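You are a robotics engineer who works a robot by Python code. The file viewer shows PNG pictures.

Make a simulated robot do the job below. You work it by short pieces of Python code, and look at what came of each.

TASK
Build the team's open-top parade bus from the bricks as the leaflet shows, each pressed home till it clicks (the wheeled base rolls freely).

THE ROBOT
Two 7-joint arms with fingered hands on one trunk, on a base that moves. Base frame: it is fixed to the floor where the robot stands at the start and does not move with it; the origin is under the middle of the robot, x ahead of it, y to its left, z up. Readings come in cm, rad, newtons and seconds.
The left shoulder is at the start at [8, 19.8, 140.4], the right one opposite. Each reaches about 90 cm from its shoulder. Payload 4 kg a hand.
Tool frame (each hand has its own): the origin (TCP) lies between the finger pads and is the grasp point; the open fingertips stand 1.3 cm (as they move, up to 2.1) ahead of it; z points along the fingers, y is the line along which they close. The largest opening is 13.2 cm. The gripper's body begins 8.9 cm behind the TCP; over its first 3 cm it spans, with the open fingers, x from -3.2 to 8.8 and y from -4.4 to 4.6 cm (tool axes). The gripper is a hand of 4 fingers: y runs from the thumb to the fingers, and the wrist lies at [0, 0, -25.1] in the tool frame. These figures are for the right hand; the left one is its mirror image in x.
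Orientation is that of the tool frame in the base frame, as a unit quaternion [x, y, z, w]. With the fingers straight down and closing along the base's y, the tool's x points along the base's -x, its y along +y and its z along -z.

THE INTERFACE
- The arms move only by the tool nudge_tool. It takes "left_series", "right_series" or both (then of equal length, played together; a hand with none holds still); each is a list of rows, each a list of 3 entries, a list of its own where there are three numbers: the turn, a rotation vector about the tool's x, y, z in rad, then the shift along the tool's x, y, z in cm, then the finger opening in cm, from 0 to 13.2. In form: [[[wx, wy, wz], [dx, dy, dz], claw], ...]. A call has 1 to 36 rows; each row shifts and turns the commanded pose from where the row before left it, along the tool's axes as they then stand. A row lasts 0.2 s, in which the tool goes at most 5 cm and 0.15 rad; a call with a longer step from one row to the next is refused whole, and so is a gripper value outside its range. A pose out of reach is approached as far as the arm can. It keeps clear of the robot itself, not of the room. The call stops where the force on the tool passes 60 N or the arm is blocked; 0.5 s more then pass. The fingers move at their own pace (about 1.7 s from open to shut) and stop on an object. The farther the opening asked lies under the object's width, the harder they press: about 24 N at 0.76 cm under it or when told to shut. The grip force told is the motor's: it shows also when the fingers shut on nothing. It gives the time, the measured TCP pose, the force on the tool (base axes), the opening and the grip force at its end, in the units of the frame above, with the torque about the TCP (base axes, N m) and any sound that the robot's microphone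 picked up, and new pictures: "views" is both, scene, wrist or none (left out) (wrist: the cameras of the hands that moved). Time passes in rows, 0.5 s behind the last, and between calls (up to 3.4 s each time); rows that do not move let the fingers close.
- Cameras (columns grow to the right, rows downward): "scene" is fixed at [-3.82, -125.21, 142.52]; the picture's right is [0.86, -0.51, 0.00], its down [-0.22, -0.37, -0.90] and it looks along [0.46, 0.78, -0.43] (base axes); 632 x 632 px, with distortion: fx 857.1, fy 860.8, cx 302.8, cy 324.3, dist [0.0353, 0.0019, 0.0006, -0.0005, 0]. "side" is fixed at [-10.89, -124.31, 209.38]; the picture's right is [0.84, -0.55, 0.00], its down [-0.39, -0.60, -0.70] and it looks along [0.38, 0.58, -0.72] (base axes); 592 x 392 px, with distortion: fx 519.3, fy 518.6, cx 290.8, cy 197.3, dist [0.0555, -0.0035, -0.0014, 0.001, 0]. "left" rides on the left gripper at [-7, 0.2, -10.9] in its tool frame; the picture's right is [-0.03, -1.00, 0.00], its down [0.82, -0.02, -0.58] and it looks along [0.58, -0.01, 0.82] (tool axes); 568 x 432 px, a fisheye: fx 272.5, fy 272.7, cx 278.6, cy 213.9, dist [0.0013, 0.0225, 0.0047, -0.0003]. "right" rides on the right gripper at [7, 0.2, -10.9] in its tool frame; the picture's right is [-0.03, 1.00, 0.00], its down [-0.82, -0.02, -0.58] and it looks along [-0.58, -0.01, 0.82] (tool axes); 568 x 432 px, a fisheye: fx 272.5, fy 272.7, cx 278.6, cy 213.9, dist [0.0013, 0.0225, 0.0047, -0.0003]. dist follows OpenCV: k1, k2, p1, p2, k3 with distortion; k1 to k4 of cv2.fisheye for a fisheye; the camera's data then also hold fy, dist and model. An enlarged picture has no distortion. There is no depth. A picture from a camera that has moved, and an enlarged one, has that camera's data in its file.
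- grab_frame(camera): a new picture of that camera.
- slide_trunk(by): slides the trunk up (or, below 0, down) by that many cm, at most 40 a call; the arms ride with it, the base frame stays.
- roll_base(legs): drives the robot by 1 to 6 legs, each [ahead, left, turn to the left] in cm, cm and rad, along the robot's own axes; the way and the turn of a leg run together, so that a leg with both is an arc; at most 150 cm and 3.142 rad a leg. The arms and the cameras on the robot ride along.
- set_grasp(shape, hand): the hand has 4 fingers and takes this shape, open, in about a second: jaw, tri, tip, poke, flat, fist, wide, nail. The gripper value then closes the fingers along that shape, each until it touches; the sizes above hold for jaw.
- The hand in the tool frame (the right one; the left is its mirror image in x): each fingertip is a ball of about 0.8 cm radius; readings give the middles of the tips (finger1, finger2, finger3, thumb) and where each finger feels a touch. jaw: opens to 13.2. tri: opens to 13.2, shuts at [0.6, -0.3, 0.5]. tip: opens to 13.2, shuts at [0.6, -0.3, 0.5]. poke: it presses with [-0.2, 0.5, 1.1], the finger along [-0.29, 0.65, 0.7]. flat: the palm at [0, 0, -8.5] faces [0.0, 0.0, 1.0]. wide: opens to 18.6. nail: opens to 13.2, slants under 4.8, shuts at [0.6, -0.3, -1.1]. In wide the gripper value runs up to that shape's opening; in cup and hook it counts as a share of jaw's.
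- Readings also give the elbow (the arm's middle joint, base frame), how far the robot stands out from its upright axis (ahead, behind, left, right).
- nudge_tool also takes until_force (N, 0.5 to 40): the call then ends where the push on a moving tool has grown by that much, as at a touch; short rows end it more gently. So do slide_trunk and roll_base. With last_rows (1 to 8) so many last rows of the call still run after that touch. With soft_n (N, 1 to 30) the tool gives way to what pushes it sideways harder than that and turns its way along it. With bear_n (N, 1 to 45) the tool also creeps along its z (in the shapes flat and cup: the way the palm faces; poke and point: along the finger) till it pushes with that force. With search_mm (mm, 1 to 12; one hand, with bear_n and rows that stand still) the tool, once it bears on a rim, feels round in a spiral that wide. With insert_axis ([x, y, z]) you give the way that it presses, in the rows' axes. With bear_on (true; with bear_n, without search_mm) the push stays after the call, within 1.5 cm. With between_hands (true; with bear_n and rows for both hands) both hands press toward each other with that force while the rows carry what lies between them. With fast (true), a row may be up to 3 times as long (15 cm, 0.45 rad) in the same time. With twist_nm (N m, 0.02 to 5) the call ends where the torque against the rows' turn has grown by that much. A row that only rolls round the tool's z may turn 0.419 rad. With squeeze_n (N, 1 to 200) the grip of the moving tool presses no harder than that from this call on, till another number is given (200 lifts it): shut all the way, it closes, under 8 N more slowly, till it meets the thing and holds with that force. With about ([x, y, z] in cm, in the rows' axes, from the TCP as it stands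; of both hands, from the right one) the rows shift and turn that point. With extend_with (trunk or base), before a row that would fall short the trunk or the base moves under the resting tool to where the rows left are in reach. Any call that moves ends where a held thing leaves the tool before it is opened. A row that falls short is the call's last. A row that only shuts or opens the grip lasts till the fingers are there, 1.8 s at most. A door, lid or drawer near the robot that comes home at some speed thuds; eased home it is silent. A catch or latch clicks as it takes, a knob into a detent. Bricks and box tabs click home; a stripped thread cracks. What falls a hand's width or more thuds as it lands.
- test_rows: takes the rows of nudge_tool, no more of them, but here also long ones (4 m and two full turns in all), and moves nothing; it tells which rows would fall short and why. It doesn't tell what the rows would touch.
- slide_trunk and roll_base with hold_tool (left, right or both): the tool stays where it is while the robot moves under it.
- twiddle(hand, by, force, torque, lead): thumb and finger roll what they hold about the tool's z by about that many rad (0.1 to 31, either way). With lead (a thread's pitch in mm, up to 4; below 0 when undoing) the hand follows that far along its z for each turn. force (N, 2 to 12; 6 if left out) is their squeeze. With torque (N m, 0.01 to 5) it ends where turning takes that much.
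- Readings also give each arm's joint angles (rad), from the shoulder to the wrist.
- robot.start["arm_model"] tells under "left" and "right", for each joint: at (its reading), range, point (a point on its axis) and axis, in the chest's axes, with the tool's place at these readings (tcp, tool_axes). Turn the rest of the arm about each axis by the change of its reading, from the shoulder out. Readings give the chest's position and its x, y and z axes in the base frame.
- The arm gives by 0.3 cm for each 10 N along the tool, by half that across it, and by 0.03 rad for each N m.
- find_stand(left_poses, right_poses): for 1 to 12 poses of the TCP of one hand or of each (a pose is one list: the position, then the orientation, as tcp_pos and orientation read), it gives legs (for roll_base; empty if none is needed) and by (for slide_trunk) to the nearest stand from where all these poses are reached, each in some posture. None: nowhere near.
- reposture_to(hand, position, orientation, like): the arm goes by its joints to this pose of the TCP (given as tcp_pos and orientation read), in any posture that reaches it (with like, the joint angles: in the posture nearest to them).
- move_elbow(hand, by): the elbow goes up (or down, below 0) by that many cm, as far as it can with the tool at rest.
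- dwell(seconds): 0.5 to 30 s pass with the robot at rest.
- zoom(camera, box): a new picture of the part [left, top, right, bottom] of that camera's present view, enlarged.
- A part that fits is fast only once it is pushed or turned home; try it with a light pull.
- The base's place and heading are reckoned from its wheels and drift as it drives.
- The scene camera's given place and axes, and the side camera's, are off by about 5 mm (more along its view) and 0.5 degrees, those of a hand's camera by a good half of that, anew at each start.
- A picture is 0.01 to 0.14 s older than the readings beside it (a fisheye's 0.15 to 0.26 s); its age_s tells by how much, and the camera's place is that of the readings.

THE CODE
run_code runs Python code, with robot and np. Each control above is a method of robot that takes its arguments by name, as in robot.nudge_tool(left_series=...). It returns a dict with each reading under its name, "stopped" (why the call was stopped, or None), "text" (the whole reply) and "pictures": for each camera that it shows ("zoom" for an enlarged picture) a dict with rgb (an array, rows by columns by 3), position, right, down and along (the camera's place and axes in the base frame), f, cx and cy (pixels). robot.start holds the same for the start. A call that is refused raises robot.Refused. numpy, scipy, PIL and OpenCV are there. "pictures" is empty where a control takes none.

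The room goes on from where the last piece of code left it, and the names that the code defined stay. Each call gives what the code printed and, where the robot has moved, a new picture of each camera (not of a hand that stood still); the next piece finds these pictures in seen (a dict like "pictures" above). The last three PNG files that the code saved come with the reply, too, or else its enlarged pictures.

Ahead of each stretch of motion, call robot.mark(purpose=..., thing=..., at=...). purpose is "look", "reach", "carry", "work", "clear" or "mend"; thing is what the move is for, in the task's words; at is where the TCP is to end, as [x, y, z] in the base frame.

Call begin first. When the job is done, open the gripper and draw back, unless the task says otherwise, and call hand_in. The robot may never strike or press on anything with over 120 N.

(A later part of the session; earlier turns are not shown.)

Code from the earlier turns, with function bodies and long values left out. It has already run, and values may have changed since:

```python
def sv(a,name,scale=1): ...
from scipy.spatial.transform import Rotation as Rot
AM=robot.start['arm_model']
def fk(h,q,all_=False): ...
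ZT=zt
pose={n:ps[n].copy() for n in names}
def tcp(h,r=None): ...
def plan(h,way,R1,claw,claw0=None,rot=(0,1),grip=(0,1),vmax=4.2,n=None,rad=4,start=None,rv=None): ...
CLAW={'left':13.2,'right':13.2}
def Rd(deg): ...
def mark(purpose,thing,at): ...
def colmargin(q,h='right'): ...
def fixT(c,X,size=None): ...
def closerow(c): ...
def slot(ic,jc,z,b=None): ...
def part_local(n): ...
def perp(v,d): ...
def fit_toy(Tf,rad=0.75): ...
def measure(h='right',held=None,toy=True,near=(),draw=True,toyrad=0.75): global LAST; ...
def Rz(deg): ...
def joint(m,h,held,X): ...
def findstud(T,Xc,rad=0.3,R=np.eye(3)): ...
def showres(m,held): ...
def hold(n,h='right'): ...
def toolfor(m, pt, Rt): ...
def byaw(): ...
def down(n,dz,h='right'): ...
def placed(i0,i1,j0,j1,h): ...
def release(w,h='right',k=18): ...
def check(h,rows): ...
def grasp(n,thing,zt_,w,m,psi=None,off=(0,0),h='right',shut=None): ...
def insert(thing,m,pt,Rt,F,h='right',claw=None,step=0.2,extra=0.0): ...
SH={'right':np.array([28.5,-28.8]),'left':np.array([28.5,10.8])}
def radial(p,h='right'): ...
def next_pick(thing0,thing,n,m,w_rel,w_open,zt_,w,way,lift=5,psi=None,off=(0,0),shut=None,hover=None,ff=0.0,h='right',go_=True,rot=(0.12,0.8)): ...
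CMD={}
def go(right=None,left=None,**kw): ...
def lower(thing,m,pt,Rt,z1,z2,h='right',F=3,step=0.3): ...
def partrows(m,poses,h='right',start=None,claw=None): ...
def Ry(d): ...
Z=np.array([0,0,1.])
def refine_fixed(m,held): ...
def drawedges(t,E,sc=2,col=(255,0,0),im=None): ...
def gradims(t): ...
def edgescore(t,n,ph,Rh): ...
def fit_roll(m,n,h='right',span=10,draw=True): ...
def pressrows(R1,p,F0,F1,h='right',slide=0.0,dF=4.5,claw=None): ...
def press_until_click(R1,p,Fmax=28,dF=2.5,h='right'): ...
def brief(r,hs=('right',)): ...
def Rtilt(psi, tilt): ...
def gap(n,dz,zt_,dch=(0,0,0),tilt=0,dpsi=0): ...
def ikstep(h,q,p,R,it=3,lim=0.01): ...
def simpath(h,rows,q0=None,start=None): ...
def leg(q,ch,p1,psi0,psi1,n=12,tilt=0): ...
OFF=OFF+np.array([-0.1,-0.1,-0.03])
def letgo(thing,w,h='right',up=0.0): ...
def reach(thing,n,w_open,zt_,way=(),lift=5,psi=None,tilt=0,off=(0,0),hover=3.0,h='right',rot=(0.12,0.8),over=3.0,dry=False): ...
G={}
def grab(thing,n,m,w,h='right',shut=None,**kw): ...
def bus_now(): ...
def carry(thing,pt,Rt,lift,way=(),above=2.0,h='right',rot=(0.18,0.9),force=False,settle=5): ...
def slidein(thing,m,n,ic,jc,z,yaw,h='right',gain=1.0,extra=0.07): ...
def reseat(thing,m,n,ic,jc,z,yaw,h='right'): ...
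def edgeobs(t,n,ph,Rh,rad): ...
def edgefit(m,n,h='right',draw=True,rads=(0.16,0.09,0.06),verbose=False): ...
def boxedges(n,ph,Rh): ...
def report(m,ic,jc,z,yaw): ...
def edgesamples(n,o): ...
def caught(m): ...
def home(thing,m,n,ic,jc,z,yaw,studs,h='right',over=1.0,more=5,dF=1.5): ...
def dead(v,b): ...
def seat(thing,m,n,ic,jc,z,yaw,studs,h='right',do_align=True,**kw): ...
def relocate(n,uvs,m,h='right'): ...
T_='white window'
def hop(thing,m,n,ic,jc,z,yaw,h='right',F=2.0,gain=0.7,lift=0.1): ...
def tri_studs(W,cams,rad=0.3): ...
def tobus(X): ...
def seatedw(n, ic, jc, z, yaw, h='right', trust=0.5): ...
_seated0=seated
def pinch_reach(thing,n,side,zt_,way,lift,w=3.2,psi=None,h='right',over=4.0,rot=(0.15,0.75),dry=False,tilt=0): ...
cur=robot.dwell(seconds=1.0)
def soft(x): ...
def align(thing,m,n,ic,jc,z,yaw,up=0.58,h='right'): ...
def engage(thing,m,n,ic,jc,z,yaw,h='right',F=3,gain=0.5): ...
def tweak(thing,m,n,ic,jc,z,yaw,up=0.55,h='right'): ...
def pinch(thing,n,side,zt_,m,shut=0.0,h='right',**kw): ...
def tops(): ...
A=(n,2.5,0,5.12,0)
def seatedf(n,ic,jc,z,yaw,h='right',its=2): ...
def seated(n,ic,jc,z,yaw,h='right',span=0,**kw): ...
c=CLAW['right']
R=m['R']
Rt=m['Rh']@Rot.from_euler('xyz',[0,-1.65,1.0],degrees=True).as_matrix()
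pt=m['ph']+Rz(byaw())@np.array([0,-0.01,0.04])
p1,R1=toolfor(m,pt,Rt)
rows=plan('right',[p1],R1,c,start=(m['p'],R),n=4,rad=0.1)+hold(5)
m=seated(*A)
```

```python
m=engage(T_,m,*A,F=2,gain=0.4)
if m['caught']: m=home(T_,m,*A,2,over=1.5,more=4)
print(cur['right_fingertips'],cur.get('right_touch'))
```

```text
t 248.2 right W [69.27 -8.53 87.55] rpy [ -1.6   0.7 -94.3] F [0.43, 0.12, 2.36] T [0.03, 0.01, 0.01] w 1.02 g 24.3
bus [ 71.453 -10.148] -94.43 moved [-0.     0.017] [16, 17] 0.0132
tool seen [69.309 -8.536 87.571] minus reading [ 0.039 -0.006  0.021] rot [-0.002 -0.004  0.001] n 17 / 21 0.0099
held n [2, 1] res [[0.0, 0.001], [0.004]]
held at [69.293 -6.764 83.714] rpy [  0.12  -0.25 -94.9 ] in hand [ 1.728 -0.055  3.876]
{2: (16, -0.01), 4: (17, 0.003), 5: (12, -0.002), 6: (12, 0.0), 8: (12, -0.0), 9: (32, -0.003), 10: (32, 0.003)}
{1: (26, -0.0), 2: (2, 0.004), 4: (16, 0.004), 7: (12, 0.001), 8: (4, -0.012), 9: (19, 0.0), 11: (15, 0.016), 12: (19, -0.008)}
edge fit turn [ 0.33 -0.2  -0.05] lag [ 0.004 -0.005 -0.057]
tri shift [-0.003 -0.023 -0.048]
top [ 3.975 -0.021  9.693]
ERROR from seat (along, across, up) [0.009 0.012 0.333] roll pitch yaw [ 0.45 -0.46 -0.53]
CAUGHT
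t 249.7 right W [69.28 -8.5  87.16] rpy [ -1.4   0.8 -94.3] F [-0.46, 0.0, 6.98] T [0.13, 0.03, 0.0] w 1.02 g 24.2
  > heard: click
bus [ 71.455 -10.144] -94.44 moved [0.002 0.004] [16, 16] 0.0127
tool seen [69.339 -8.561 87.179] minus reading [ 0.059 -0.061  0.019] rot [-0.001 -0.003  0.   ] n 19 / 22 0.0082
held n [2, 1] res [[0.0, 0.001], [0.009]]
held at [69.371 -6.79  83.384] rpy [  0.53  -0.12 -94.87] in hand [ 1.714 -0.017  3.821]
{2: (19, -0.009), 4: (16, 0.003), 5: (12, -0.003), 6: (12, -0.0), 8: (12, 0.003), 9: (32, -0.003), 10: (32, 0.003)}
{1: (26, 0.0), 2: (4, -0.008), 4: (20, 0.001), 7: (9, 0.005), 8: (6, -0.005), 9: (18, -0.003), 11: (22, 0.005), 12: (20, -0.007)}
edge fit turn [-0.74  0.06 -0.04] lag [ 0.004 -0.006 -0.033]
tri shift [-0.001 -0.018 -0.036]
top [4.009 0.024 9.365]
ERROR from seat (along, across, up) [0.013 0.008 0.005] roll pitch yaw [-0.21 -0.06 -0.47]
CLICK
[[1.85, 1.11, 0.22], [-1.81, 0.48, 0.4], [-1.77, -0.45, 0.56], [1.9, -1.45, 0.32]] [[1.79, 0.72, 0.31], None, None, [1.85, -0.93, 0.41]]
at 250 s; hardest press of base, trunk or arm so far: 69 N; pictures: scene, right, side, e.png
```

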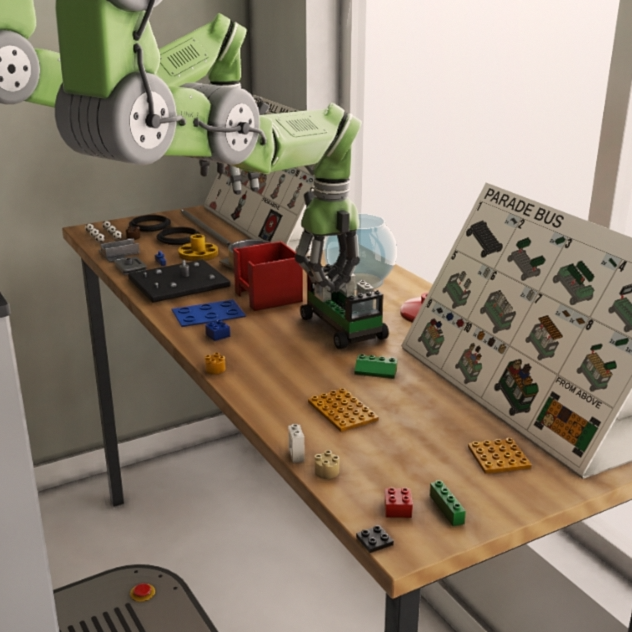

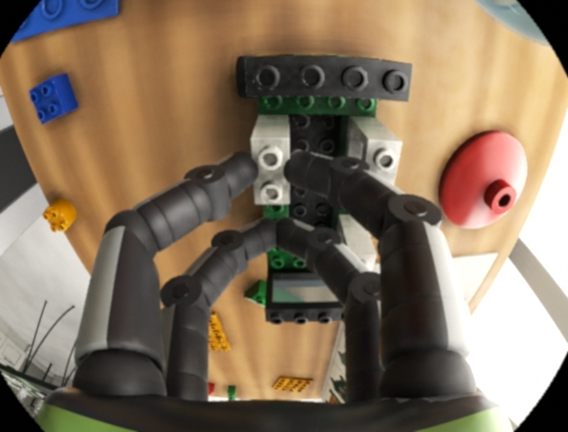

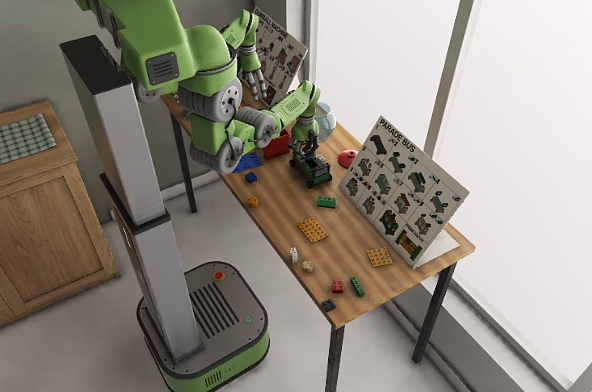

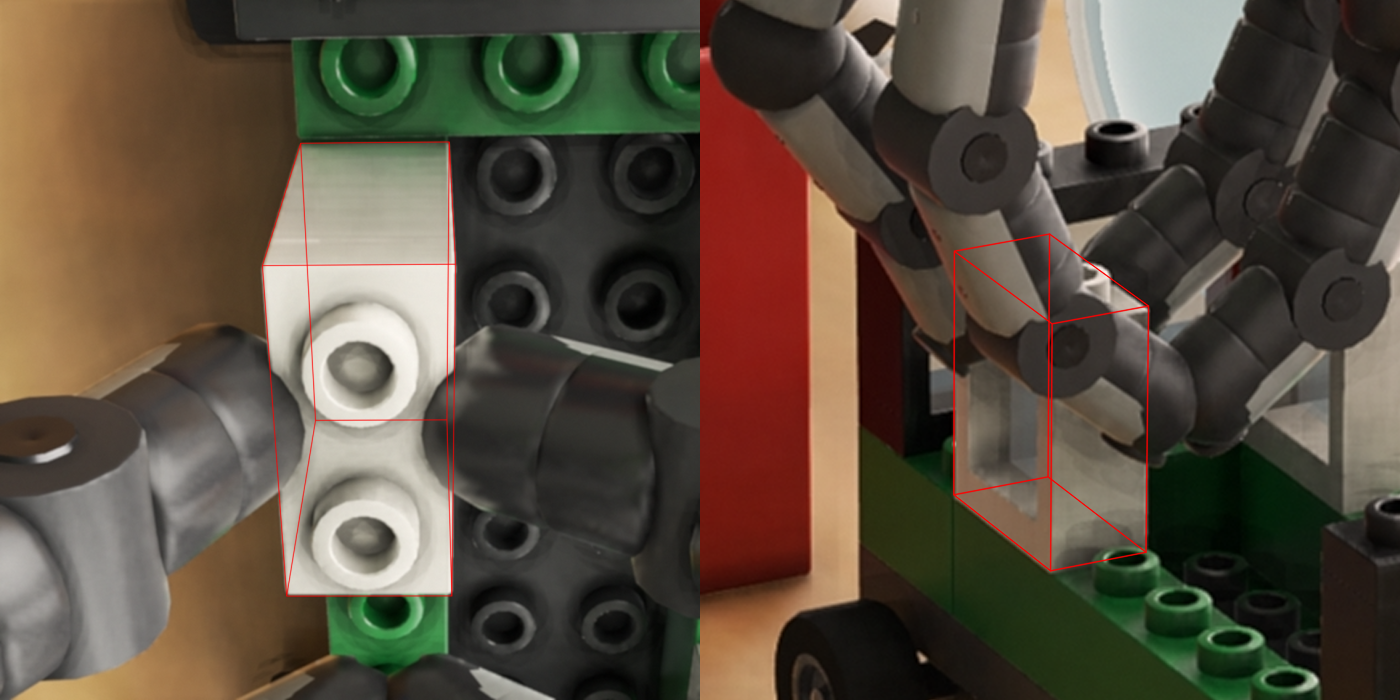

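```python
placed(2,3,0,0,3.84)
p,R=tcp('right'); F=cur['right_mean force']
rows=pressrows(R,p,max(F[2],0),0,'right',dF=10)+closerow(2.4)+[[[0,0,0],(R.T@(d*Z)).tolist(),w] for d,w in ((0.5,2.4),(1.5,2.4),(2.0,2.8),(1.3,3.2),(0.4,3.2))]
mark('clear',T_,p+[0,0,5.7]); go(right=rows)
print(SH, AM['right']['range'])
bus_now(); print(tops())
```

```text
t 252.4 right W [69.51 -8.51 93.07] rpy [ -1.5   0.4 -94.3] F [0.6, 0.1, -0.3] T [-0.02, 0.01, -0.02] w 3.13 g 0.1
{'right': array([ 28.5, -28.8]), 'left': array([28.5, 10.8])} [[-1.8675, 1.8675], [-1.15192, 2.16421], [-0.45379, 1.65806], [0.03491, 2.56563], [-2.86234, 2.86234], [-2.86234, 2.86234], [-3.00197, 3.00197]]
bus [ 71.453 -10.149] -94.45 [24, 20] 0.015
{(0, 0): [[-0.06, 0.03], None], (0, 1): [[-0.07, 0.03], None], (0, 2): [[-0.08, 0.03], [-0.07, 0.02]], (0, 3): [[-0.1, 0.04], [-0.08, 0.01]], (2, 0): [[0.02, 0.03], None], (2, 3): [[0.01, 0.01], [0.0, 0.0]], (3, 0): [[0.02, 0.02], [0.01, 0.0]], (3, 3): [[0.02, -0.02], [-0.0, -0.04]], (6, 3): [[0.02, -0.01], [0.01, -0.03]], (7, 3): [[0.03, -0.01], [0.03, -0.03]], (9, 0): [[-0.02, 0.01], [-0.01, -0.01]], (9, 1): [[-0.02, 0.01], [-0.01, -0.01]], (9, 2): [[-0.02, 0.01], [-0.01, -0.01]], (9, 3): [[-0.03, 0.01], [-0.02, -0.01]]}
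at 252 s; hardest press of base, trunk or arm so far: 69 N; pictures: scene, right, side, 1037_zoom.png, 1038_zoom.png, 1039_zoom.png
```

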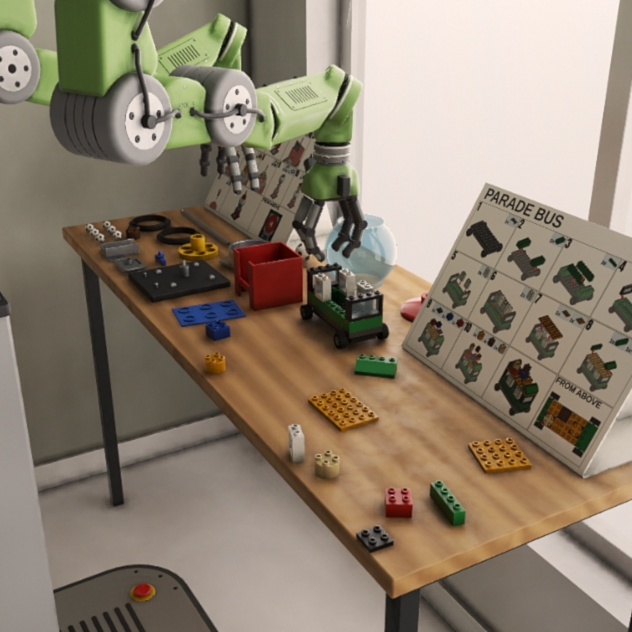

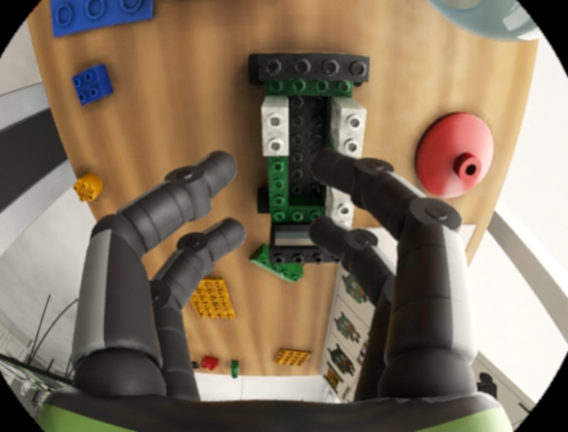

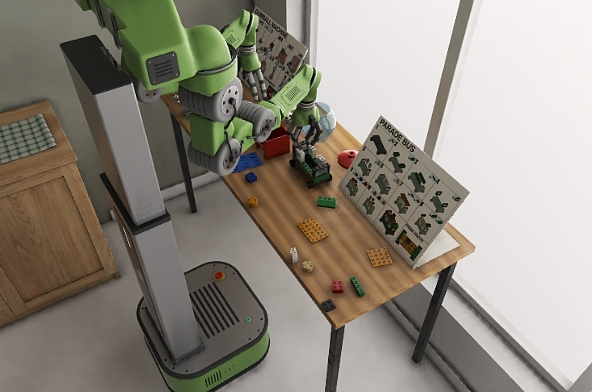

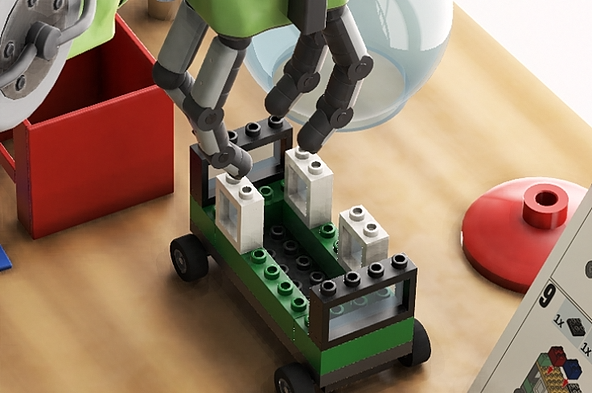

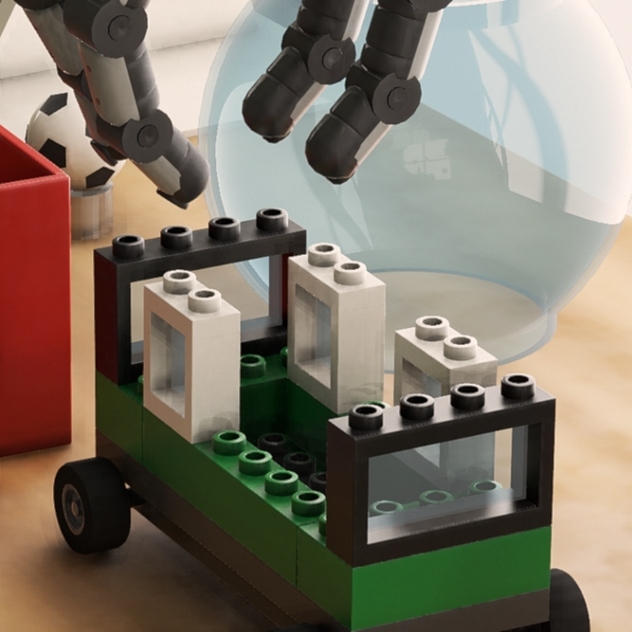

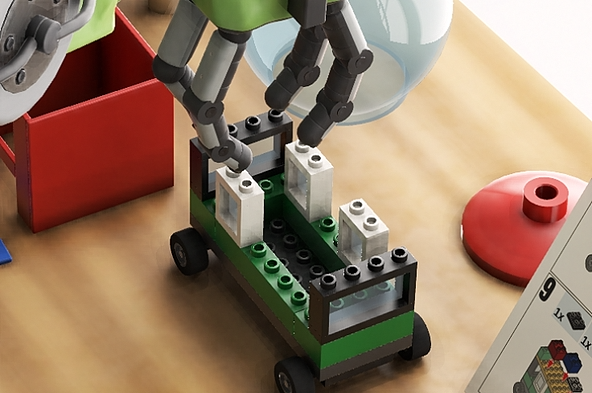

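```python
def simseq(h,seq,dx=0,dy=0,q0=None,start=None,verbose=True):
    # seq: list of (name, waypoints, R); the base is first shifted by dx,dy with the arm riding along
    q=np.array(q0 if q0 is not None else cur[h+'_joint angles']); p,R=start or tcp(h); p=p+[dx,dy,0]; out=[]; rg=np.array(AM[h]['range'])
    for nm,way,R1 in seq:
        rows=plan(h,way,R1,3,start=(p,R),rot=(0.15,0.8)); pf,Rf=fk(h,q); gap=99; err=0
        for w,d,_ in rows:
            pf=pf+Rf@np.array(d); Rf=Rf@Rot.from_rotvec(w).as_matrix(); q,e=ikstep(h,q,pf,Rf); gap=min(gap,colmargin(q,h)); err=max(err,e)
        out.append(f"{nm}:{gap:.1f}"+(f"(short {err:.1f})" if err>0.05 else '')+f"[j4 {q[3]:.2f}]"); p,R=np.array(way[-1]),R1
    if verbose: print((dx,dy),' '.join(out))
    return q,(p,R)
def pk(n,z=2,psi=None,off=(0,0),up=5): 
    psi=np.degrees(pose[n][2]) if psi is None else psi; g=np.r_[pose[n][:2],ZT+z]-Rd(psi)@np.array([off[0],off[1],0]); return (n,[g+[0,0,up],g],Rd(psi))
def pl(nm,frm,ic,jc,z,psi=0,lift=10,up=4): 
    g=slot(ic,jc,z); return (nm,[np.r_[frm[1][-1][:2],ZT+lift],g+[0,0,up],g],Rd(byaw()+psi))
def back(prev,nx,up=4): return (nx[0],[prev[1][-1]+[0,0,up]]+nx[1],nx[2])
a=pk('wc',3.9,off=(-1.8,0)); b=pl('near-front',a,5.4,0,9.0); c_=back(b,pk('p46',1.3,off=(0,0))); d_=pl('roof',c_,7.3,1.5,10.3,lift=8); e_=back(d_,pk('p44',1.3)); f_=pl('roof2',e_,1.5,1.5,10.3,lift=8)
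for dx,dy in ((0,-8),(0,-10),(0,-12),(0,-14),(0,-16),(2,-14),(3,-12),(3,-16),(-3,-10)):
    simseq('right',[a,b,c_,d_,e_,f_],dx,dy)
```

```text
(0, -8) wc:-0.0[j4 1.58] near-front:-0.0[j4 0.66] p46:3.8[j4 1.22] roof:3.8[j4 0.65] p44:6.0[j4 0.78] roof2:5.9[j4 0.46]
(0, -10) wc:2.3[j4 1.58] near-front:2.3[j4 0.63] p46:4.8[j4 1.21] roof:4.8[j4 0.62] p44:6.0[j4 0.81] roof2:5.9[j4 0.42]
(0, -12) wc:4.1[j4 1.56] near-front:4.1[j4 0.59] p46:5.7[j4 1.19] roof:5.7[j4 0.59] p44:5.9[j4 0.83] roof2:5.7[j4 0.38]
(0, -14) wc:5.6[j4 1.54] near-front:5.6[j4 0.54] p46:6.5[j4 1.16] roof:6.5[j4 0.54] p44:5.8[j4 0.83] roof2:5.6[j4 0.32]
(0, -16) wc:7.0[j4 1.50] near-front:7.0[j4 0.48] p46:7.3[j4 1.11] roof:7.3[j4 0.49] p44:5.5[j4 0.82] roof2:5.4[j4 0.26]
(2, -14) wc:6.0[j4 1.65] near-front:6.0[j4 0.66] p46:6.8[j4 1.29] roof:6.8[j4 0.67] p44:5.0[j4 0.97] roof2:4.9[j4 0.43]
(3, -12) wc:4.4[j4 1.73] near-front:4.4[j4 0.77] p46:6.1[j4 1.39] roof:6.1[j4 0.78] p44:4.8[j4 1.03] roof2:4.7[j4 0.55]
(3, -16) wc:7.8[j4 1.66] near-front:7.8[j4 0.65] p46:7.7[j4 1.31] roof:7.7[j4 0.67] p44:4.4[j4 1.03] roof2:4.3[j4 0.41]
(-3, -10) wc:2.3[j4 1.38] near-front:2.3[j4 0.45] p46:4.6[j4 0.99] roof:4.6[j4 0.43] p44:7.5[j4 0.60] roof2:7.4[j4 0.26]
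at 252 s; hardest press of base, trunk or arm so far: 69 N; pictures: none, as the robot has not moved
```

```python
p,R=tcp('right'); mark('reach','white window',p+[2.5,-14,0])
cur=robot.roll_base(legs=[[2.5,-14,0]]); print(cur['stopped'],cur['robot x, y, heading'],cur['chest position'],tcp('right')[0],tcp('left')[0])
CMD.clear(); SH={'right':SH['right']+[2.5,-14],'left':SH['left']+[2.5,-14]}
m=measure('right',None,toy=True,near=['p46','slope'],draw=False)
```

```text
None [23.23, -23.29, -0.009] [23.35, -23.65, 139.7] [ 71.84 -23.18  92.85] [69.3   9.3  98.22]
bus [ 71.455 -10.15 ] -94.46 moved [ 0.002 -0.001] [24, 10] 0.0158
tool seen [ 71.805 -22.566  92.968] minus reading [-0.035  0.614  0.118] rot [-0.005 -0.002  0.005] n 22 / 22 0.006
at 254 s; hardest press of base, trunk or arm so far: 69 N; pictures: scene, right, left, side, 1045_zoom.png, 1046_zoom.png, 1047_zoom.png
```

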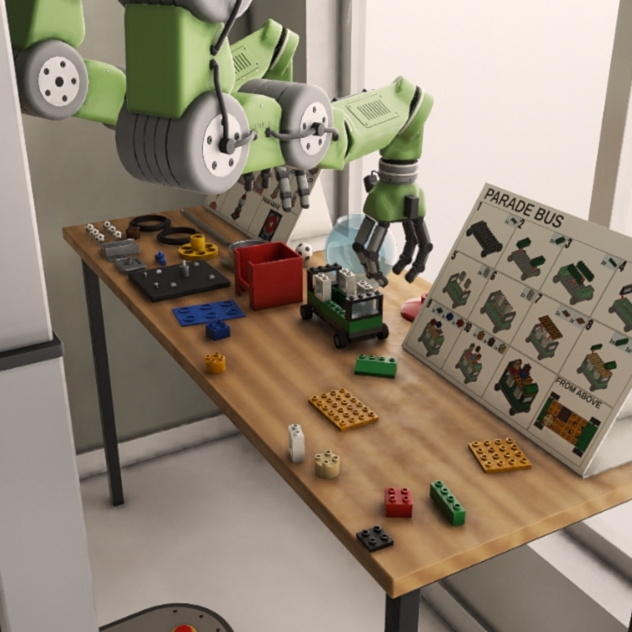

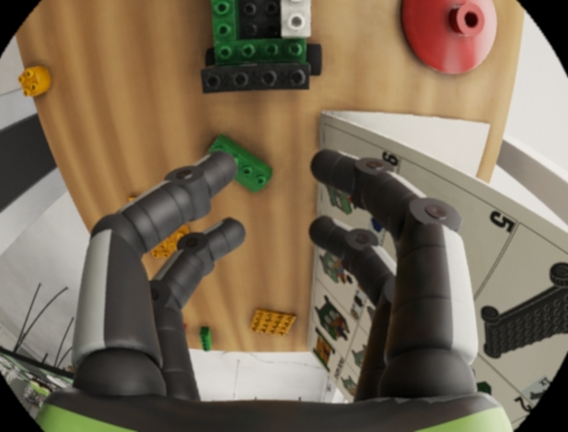

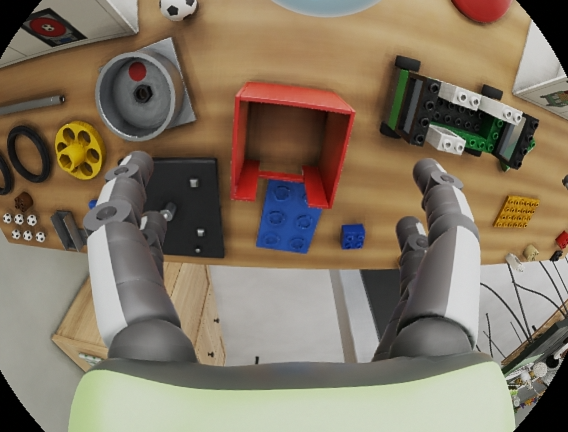

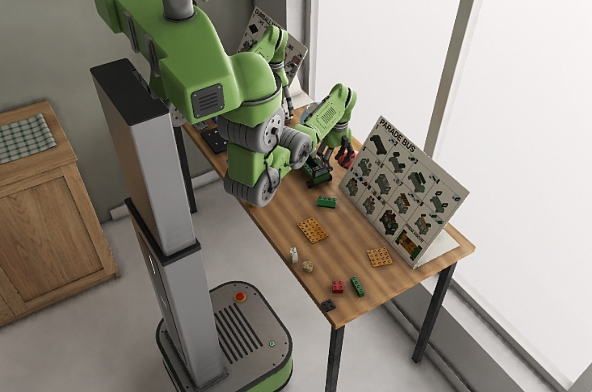

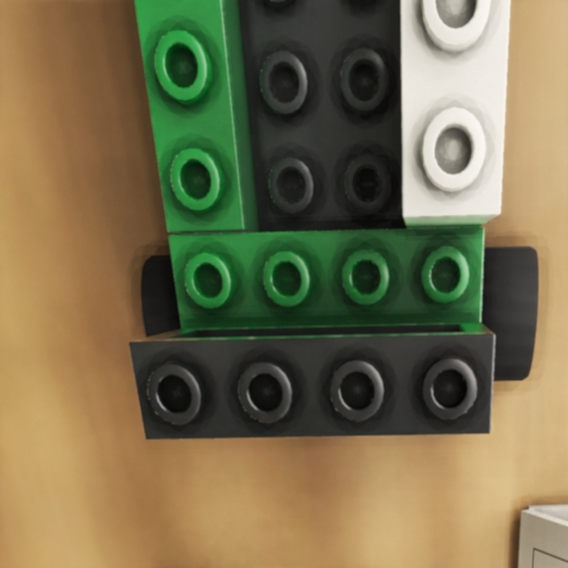

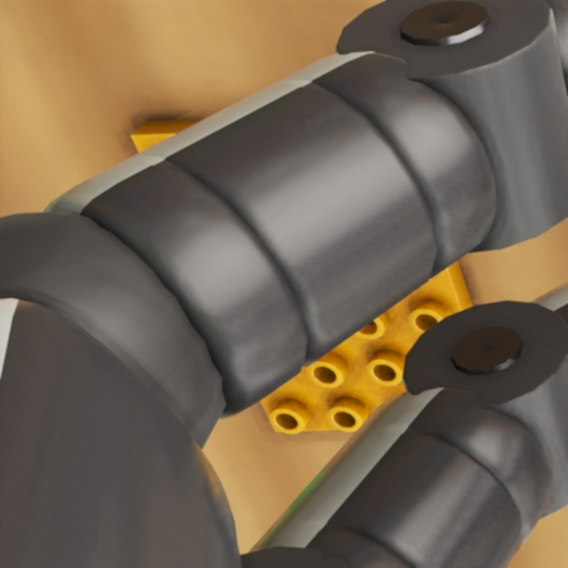

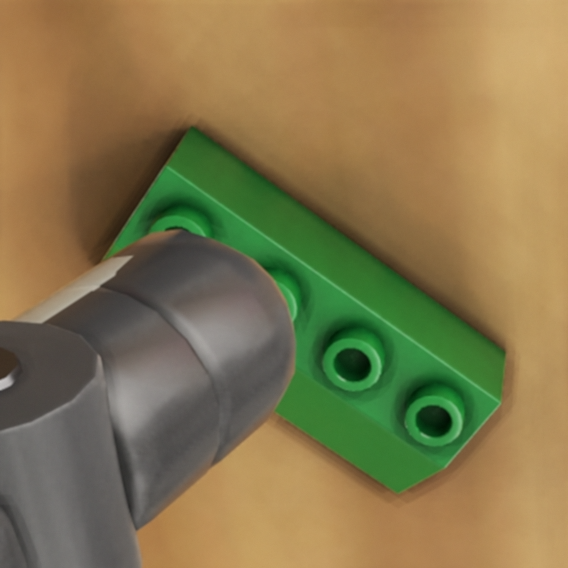

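```python
cur=robot.dwell(seconds=0.6)
DYAW=0.0
def tcp(h,r=None):
    r=r or cur; b=np.r_[r['robot x, y, heading'][:2],0]; D=Rot.from_rotvec([0,0,DYAW]).as_matrix()
    return b+D@(np.array(r[h+'_tcp_pos'])-b)+OFF, D@Rot.from_quat(r[h+'_orientation']).as_matrix()
def register(h,m,yaw0=-0.001,bias=(0.04,0.0,0.0)):
    global DYAW,OFF
    p,R=tcp(h); DYAW+=Rot.from_matrix(m['R']@R.T).as_rotvec()[2]-yaw0; p,R=tcp(h); OFF=OFF+(m['p']-p-np.array(bias))*[1,1,0.5]; print('DYAW',DYAW,'OFF',OFF)
OFF=OFF+np.array([0,0.5,0])
m=measure('right',None,toy=True,near=['p46','slope','p44'],draw=False); register('right',m)
m=measure('right',None,toy=True,near=['p46','slope','p44'],draw=False)
```

```text
bus [ 71.454 -10.149] -94.45 moved [-0.  0.] [24, 10] 0.0158
tool seen [ 71.784 -22.589  92.996] minus reading [ 0.044 -0.069  0.036] rot [-0.003 -0.004  0.   ] n 38 / 38 0.0051
DYAW 0.0011817508805016526 OFF [-0.356  0.393  0.168]
bus [ 71.455 -10.15 ] -94.45 moved [ 0.001 -0.   ] [24, 10] 0.0154
tool seen [ 71.786 -22.59   92.997] minus reading [ 0.043 -0.001  0.02 ] rot [-0.003 -0.004 -0.001] n 39 / 39 0.0062
at 255 s; hardest press of base, trunk or arm so far: 69 N; pictures: scene, side, 1061_zoom.png, 1062_zoom.png, 1063_zoom.png
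```

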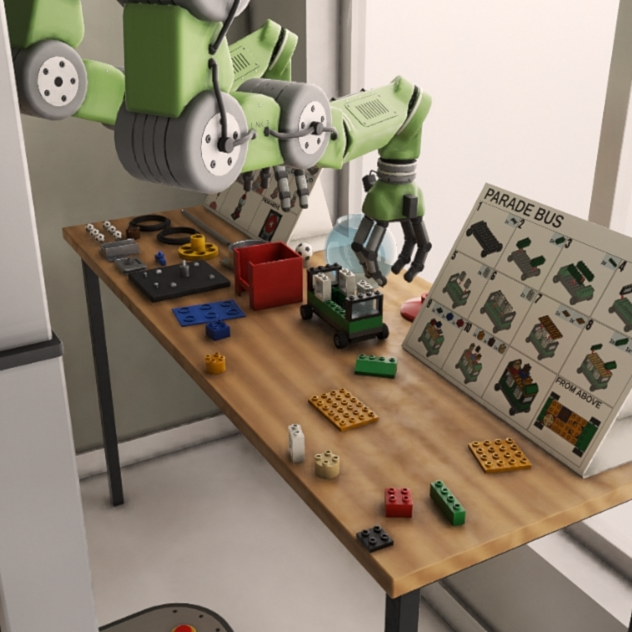

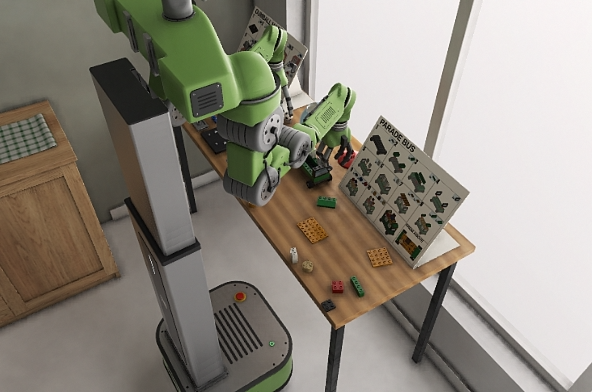

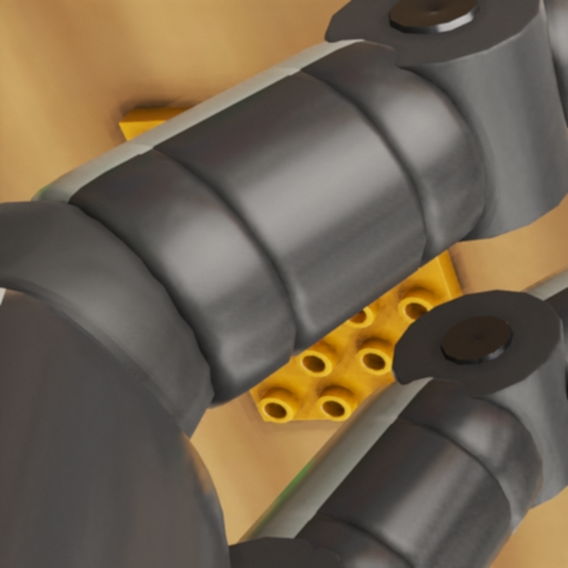

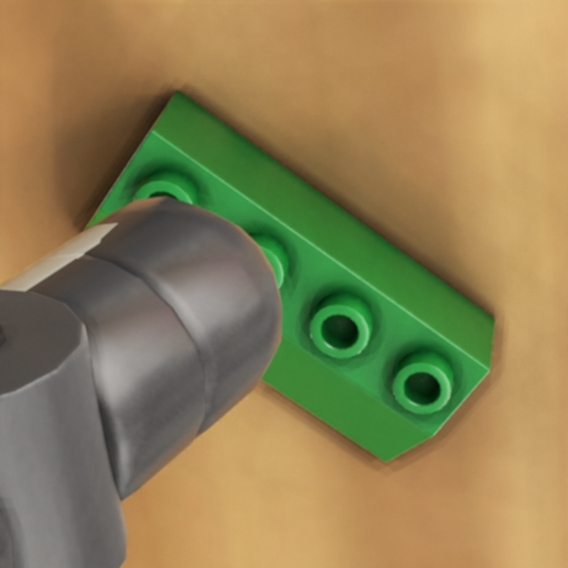

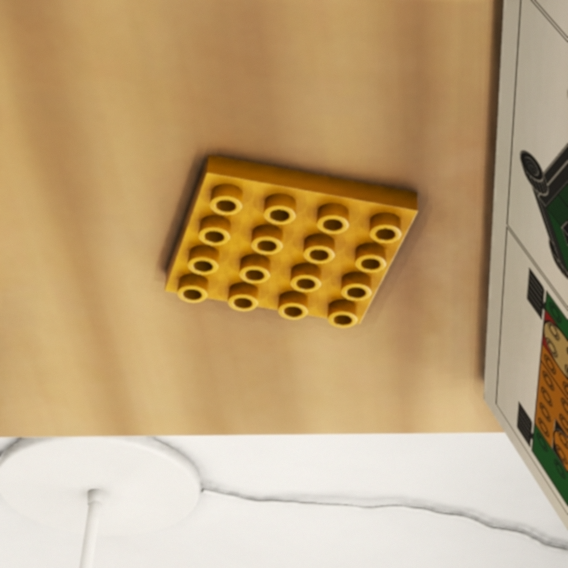

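```python
n='wc'
if pinch_reach(T_,n,-1,3.9,[],0,over=3.0,rot=(0.05,0.7)):
    m=measure('right',None,toy=False,near=['p46','wc','tan','red','g14'],draw=False); bus_now()
    print('window centre in tool', m['R'].T@(np.r_[pose[n][:2],ZT+3.9]-m['p']), Rot.from_matrix(G['right'][1].T@m['R']).as_rotvec(degrees=True))
```

```text
15 rows; column gap 6.2 joint margin 0.02 3 every row is in reach
t 258.2 right W [ 45.02 -38.77  82.64] rpy [   0.1   -0.2 -109.7] F [0.17, -0.09, 0.03] T [0.04, -0.01, -0.02] w 3.13 g 0.0
gap 6.1
tool seen [ 45.178 -39.09   82.454] minus reading [ 0.155 -0.32  -0.184] rot [ 0.    -0.002 -0.001] n 23 / 23 0.0022
bus [ 71.453 -10.147] -94.44 [21, 24] 0.015
window centre in tool [-1.511 -0.281  0.297] [-0.207 -0.187  0.124]
at 258 s; hardest press of base, trunk or arm so far: 69 N; pictures: scene, right, side, 1072_zoom.png, 1073_zoom.png, 1074_zoom.png
```

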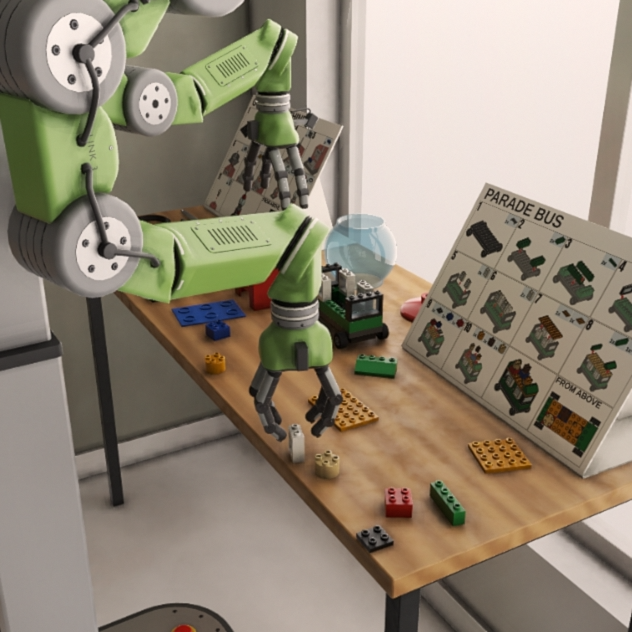

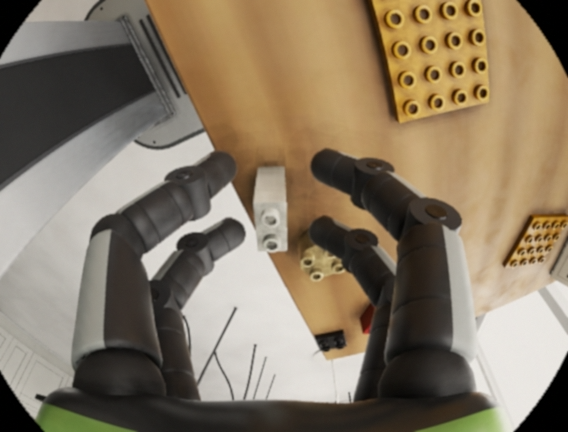

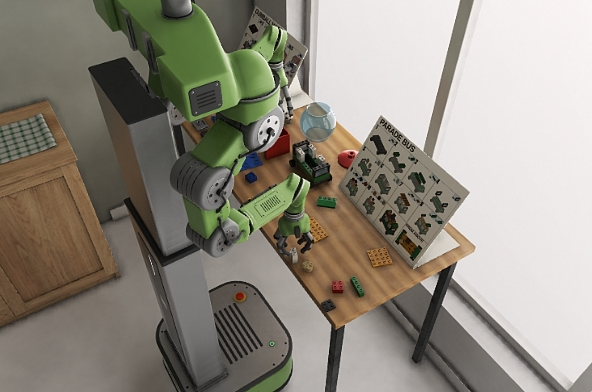

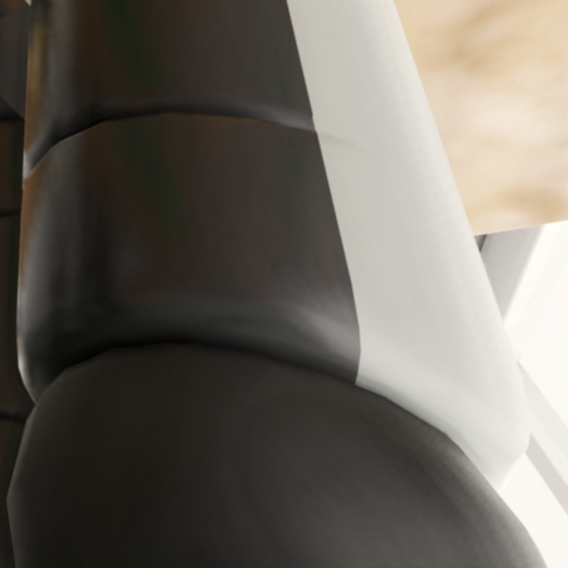

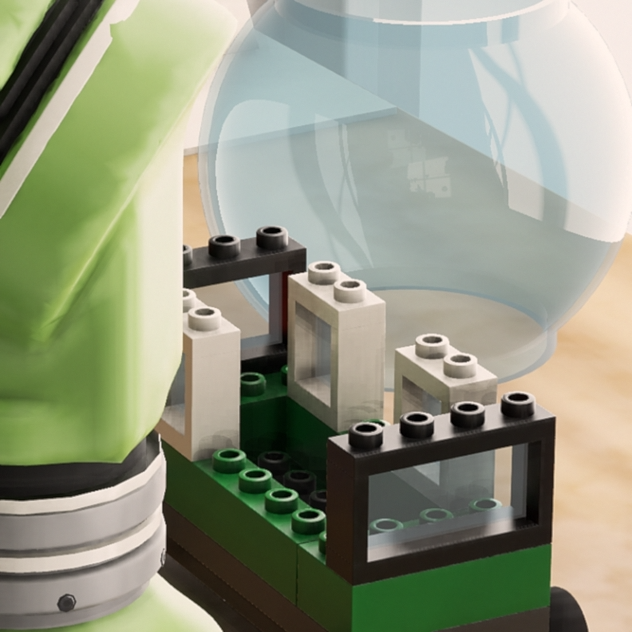

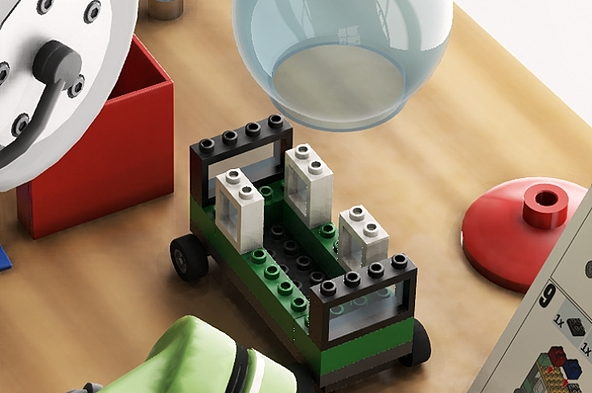

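```python
e=m['R'].T@(np.r_[pose[n][:2],ZT+3.88]-m['p'])-np.array([-1.8,0,0]); d=soft(e)
mark('reach',T_,G['right'][0]); go(right=[[[0,0,0],(d/2).tolist(),3.0],[[0,0,0],(d/2).tolist(),2.8]]+[[[0,0,0],[0,0,0],2.6]]*3)
m=measure('right',None,toy=False,near=['p46','wc','tan'],draw=False)
pinch(T_,n,-1,3.88,m)
m=measure('right',n,toy=False,near=['p46','tan'],draw=False)
```

```text
t 259.5 right W [ 44.96 -38.6   82.3 ] rpy [   0.1   -0.2 -109.7] F [-0.01, -0.08, -0.12] T [-0.03, -0.01, -0.01] w 2.64 g 0.0
tool seen [ 45.015 -38.781  82.218] minus reading [ 0.053 -0.18  -0.08 ] rot [ 0.    -0.002 -0.001] n 29 / 29 0.0035
shift [ 0.052 -0.022  0.083]
t 262.2 right W [ 44.75 -38.4   82.29] rpy [   0.1   -0.2 -109.7] F [0.07, -0.05, 0.04] T [-0.02, 0.04, -0.01] w 0.17 g 23.8
[[1.7, 0.57, 0.45], [-1.76, 1.41, 0.41], [-1.84, -1.25, 0.4], [1.9, -0.32, 0.32]] [None, [-1.74, 0.91, 0.44], [-1.76, -0.74, 0.46], None]
tool seen [ 44.997 -38.715  82.197] minus reading [ 0.245 -0.314 -0.091] rot [ 0.    -0.001 -0.001] n 26 / 26 0.0027
held n [2] res [[0.0, 0.0]]
held at [ 44.461 -40.47   78.409] rpy [  -0.16   -0.14 -109.58] in hand [-1.821  0.076  3.794]
at 262 s; hardest press of base, trunk or arm so far: 69 N; pictures: scene, right, side, 1083_zoom.png, 1084_zoom.png, 1085_zoom.png
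```

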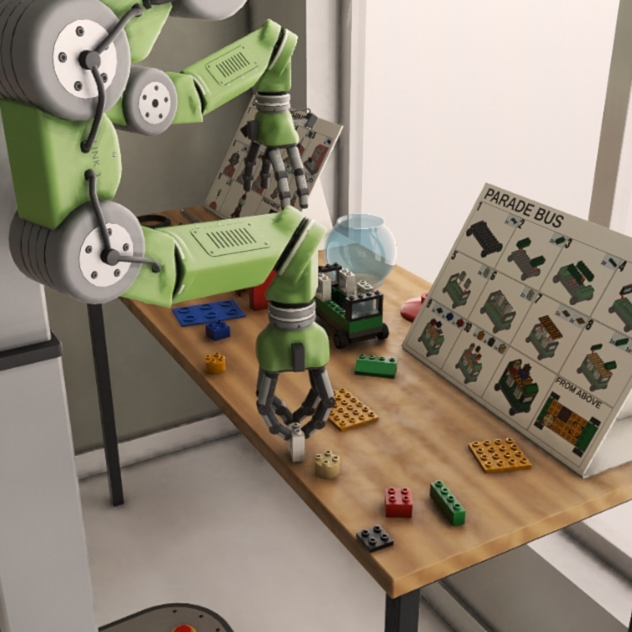

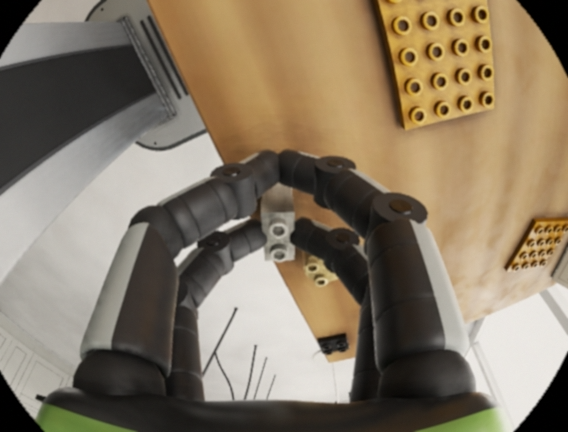

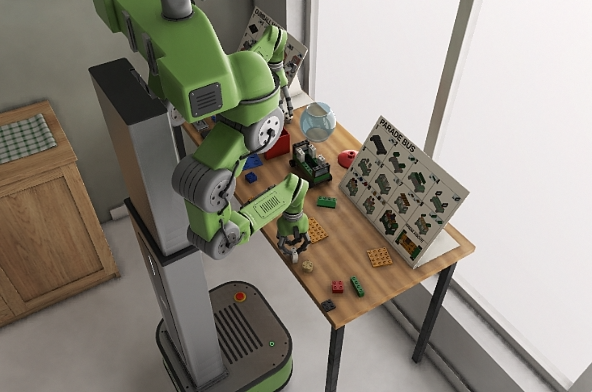

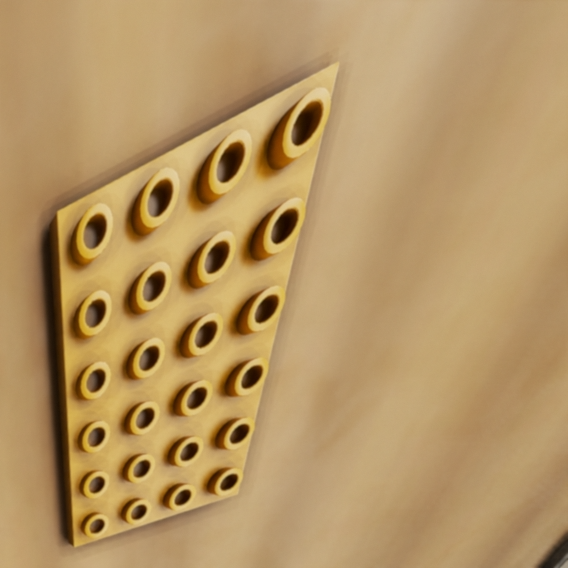

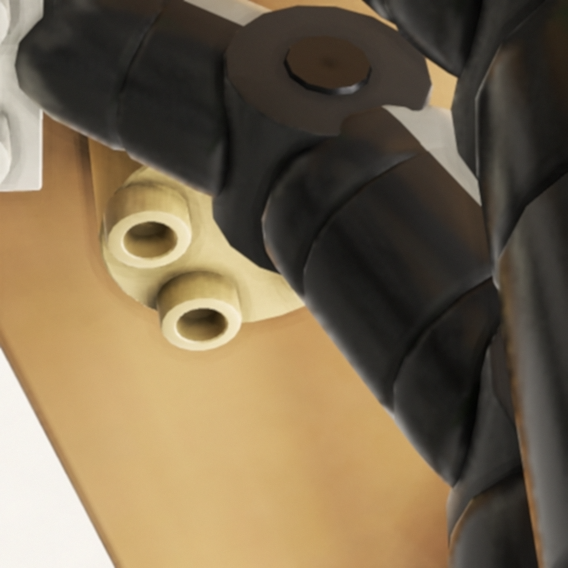

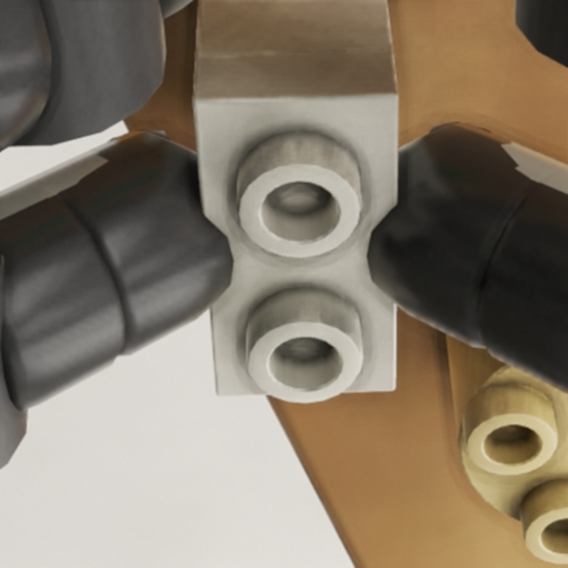

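```python
A=(n,6.5,0,5.12,0)
if carry(T_,slot(6.55,0,5.12+1.1),Rz(byaw()),10.0,way=[np.array([60,-19,ZT+14.5])],above=5.0,rot=(0.2,0.7),settle=8):
    print(cur['right_fingertips'],cur.get('right_touch'))
    m=seated(*A)
```

```text
22 rows; column gap 6.4 joint margin 0.01 2 every row is in reach
t 266.7 right W [ 69.12 -11.47  88.27] rpy [  0.2   0.3 -94.7] F [-0.1, -0.03, -0.19] T [-0.03, -0.01, 0.0] w 0.17 g 24.4
[[1.7, 0.57, 0.45], [-1.76, 1.41, 0.41], [-1.82, -1.04, 0.35], [1.9, -0.32, 0.32]] [None, [-1.82, 0.99, 0.4], [-1.82, -0.63, 0.3], None]
bus [ 71.459 -10.144] -94.44 moved [0.007 0.003] [16, 5] 0.0148
tool seen [ 69.208 -11.655  88.315] minus reading [ 0.088 -0.183  0.047] rot [-0.002 -0.004 -0.   ] n 21 / 21 0.0054
held n [2, 2, 2] res [[0.002, 0.002], [0.002, 0.004], [0.019, 0.019]]
held at [ 69.17  -13.478  84.486] rpy [  0.09   0.16 -94.63] in hand [-1.83   0.082  3.825]
{2: (21, -0.004), 4: (19, -0.002), 6: (12, -0.003), 8: (10, -0.003), 9: (15, -0.008), 10: (23, 0.005)}
{1: (23, 0.001), 2: (24, -0.006), 4: (20, 0.006), 6: (10, -0.022), 7: (4, 0.001), 8: (9, 0.004), 9: (17, 0.005), 11: (31, -0.001), 12: (11, -0.0)}
edge fit turn [-0.91  0.15  0.03] lag [-0.002 -0.085 -0.126]
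tri shift [-0.009 -0.1   -0.122]
top [10.712  0.367 10.467]
ERROR from seat (along, across, up) [0.288 0.305 1.107] roll pitch yaw [-0.83  0.31 -0.17]
at 267 s; hardest press of base, trunk or arm so far: 69 N; pictures: scene, right, side, e.png
```

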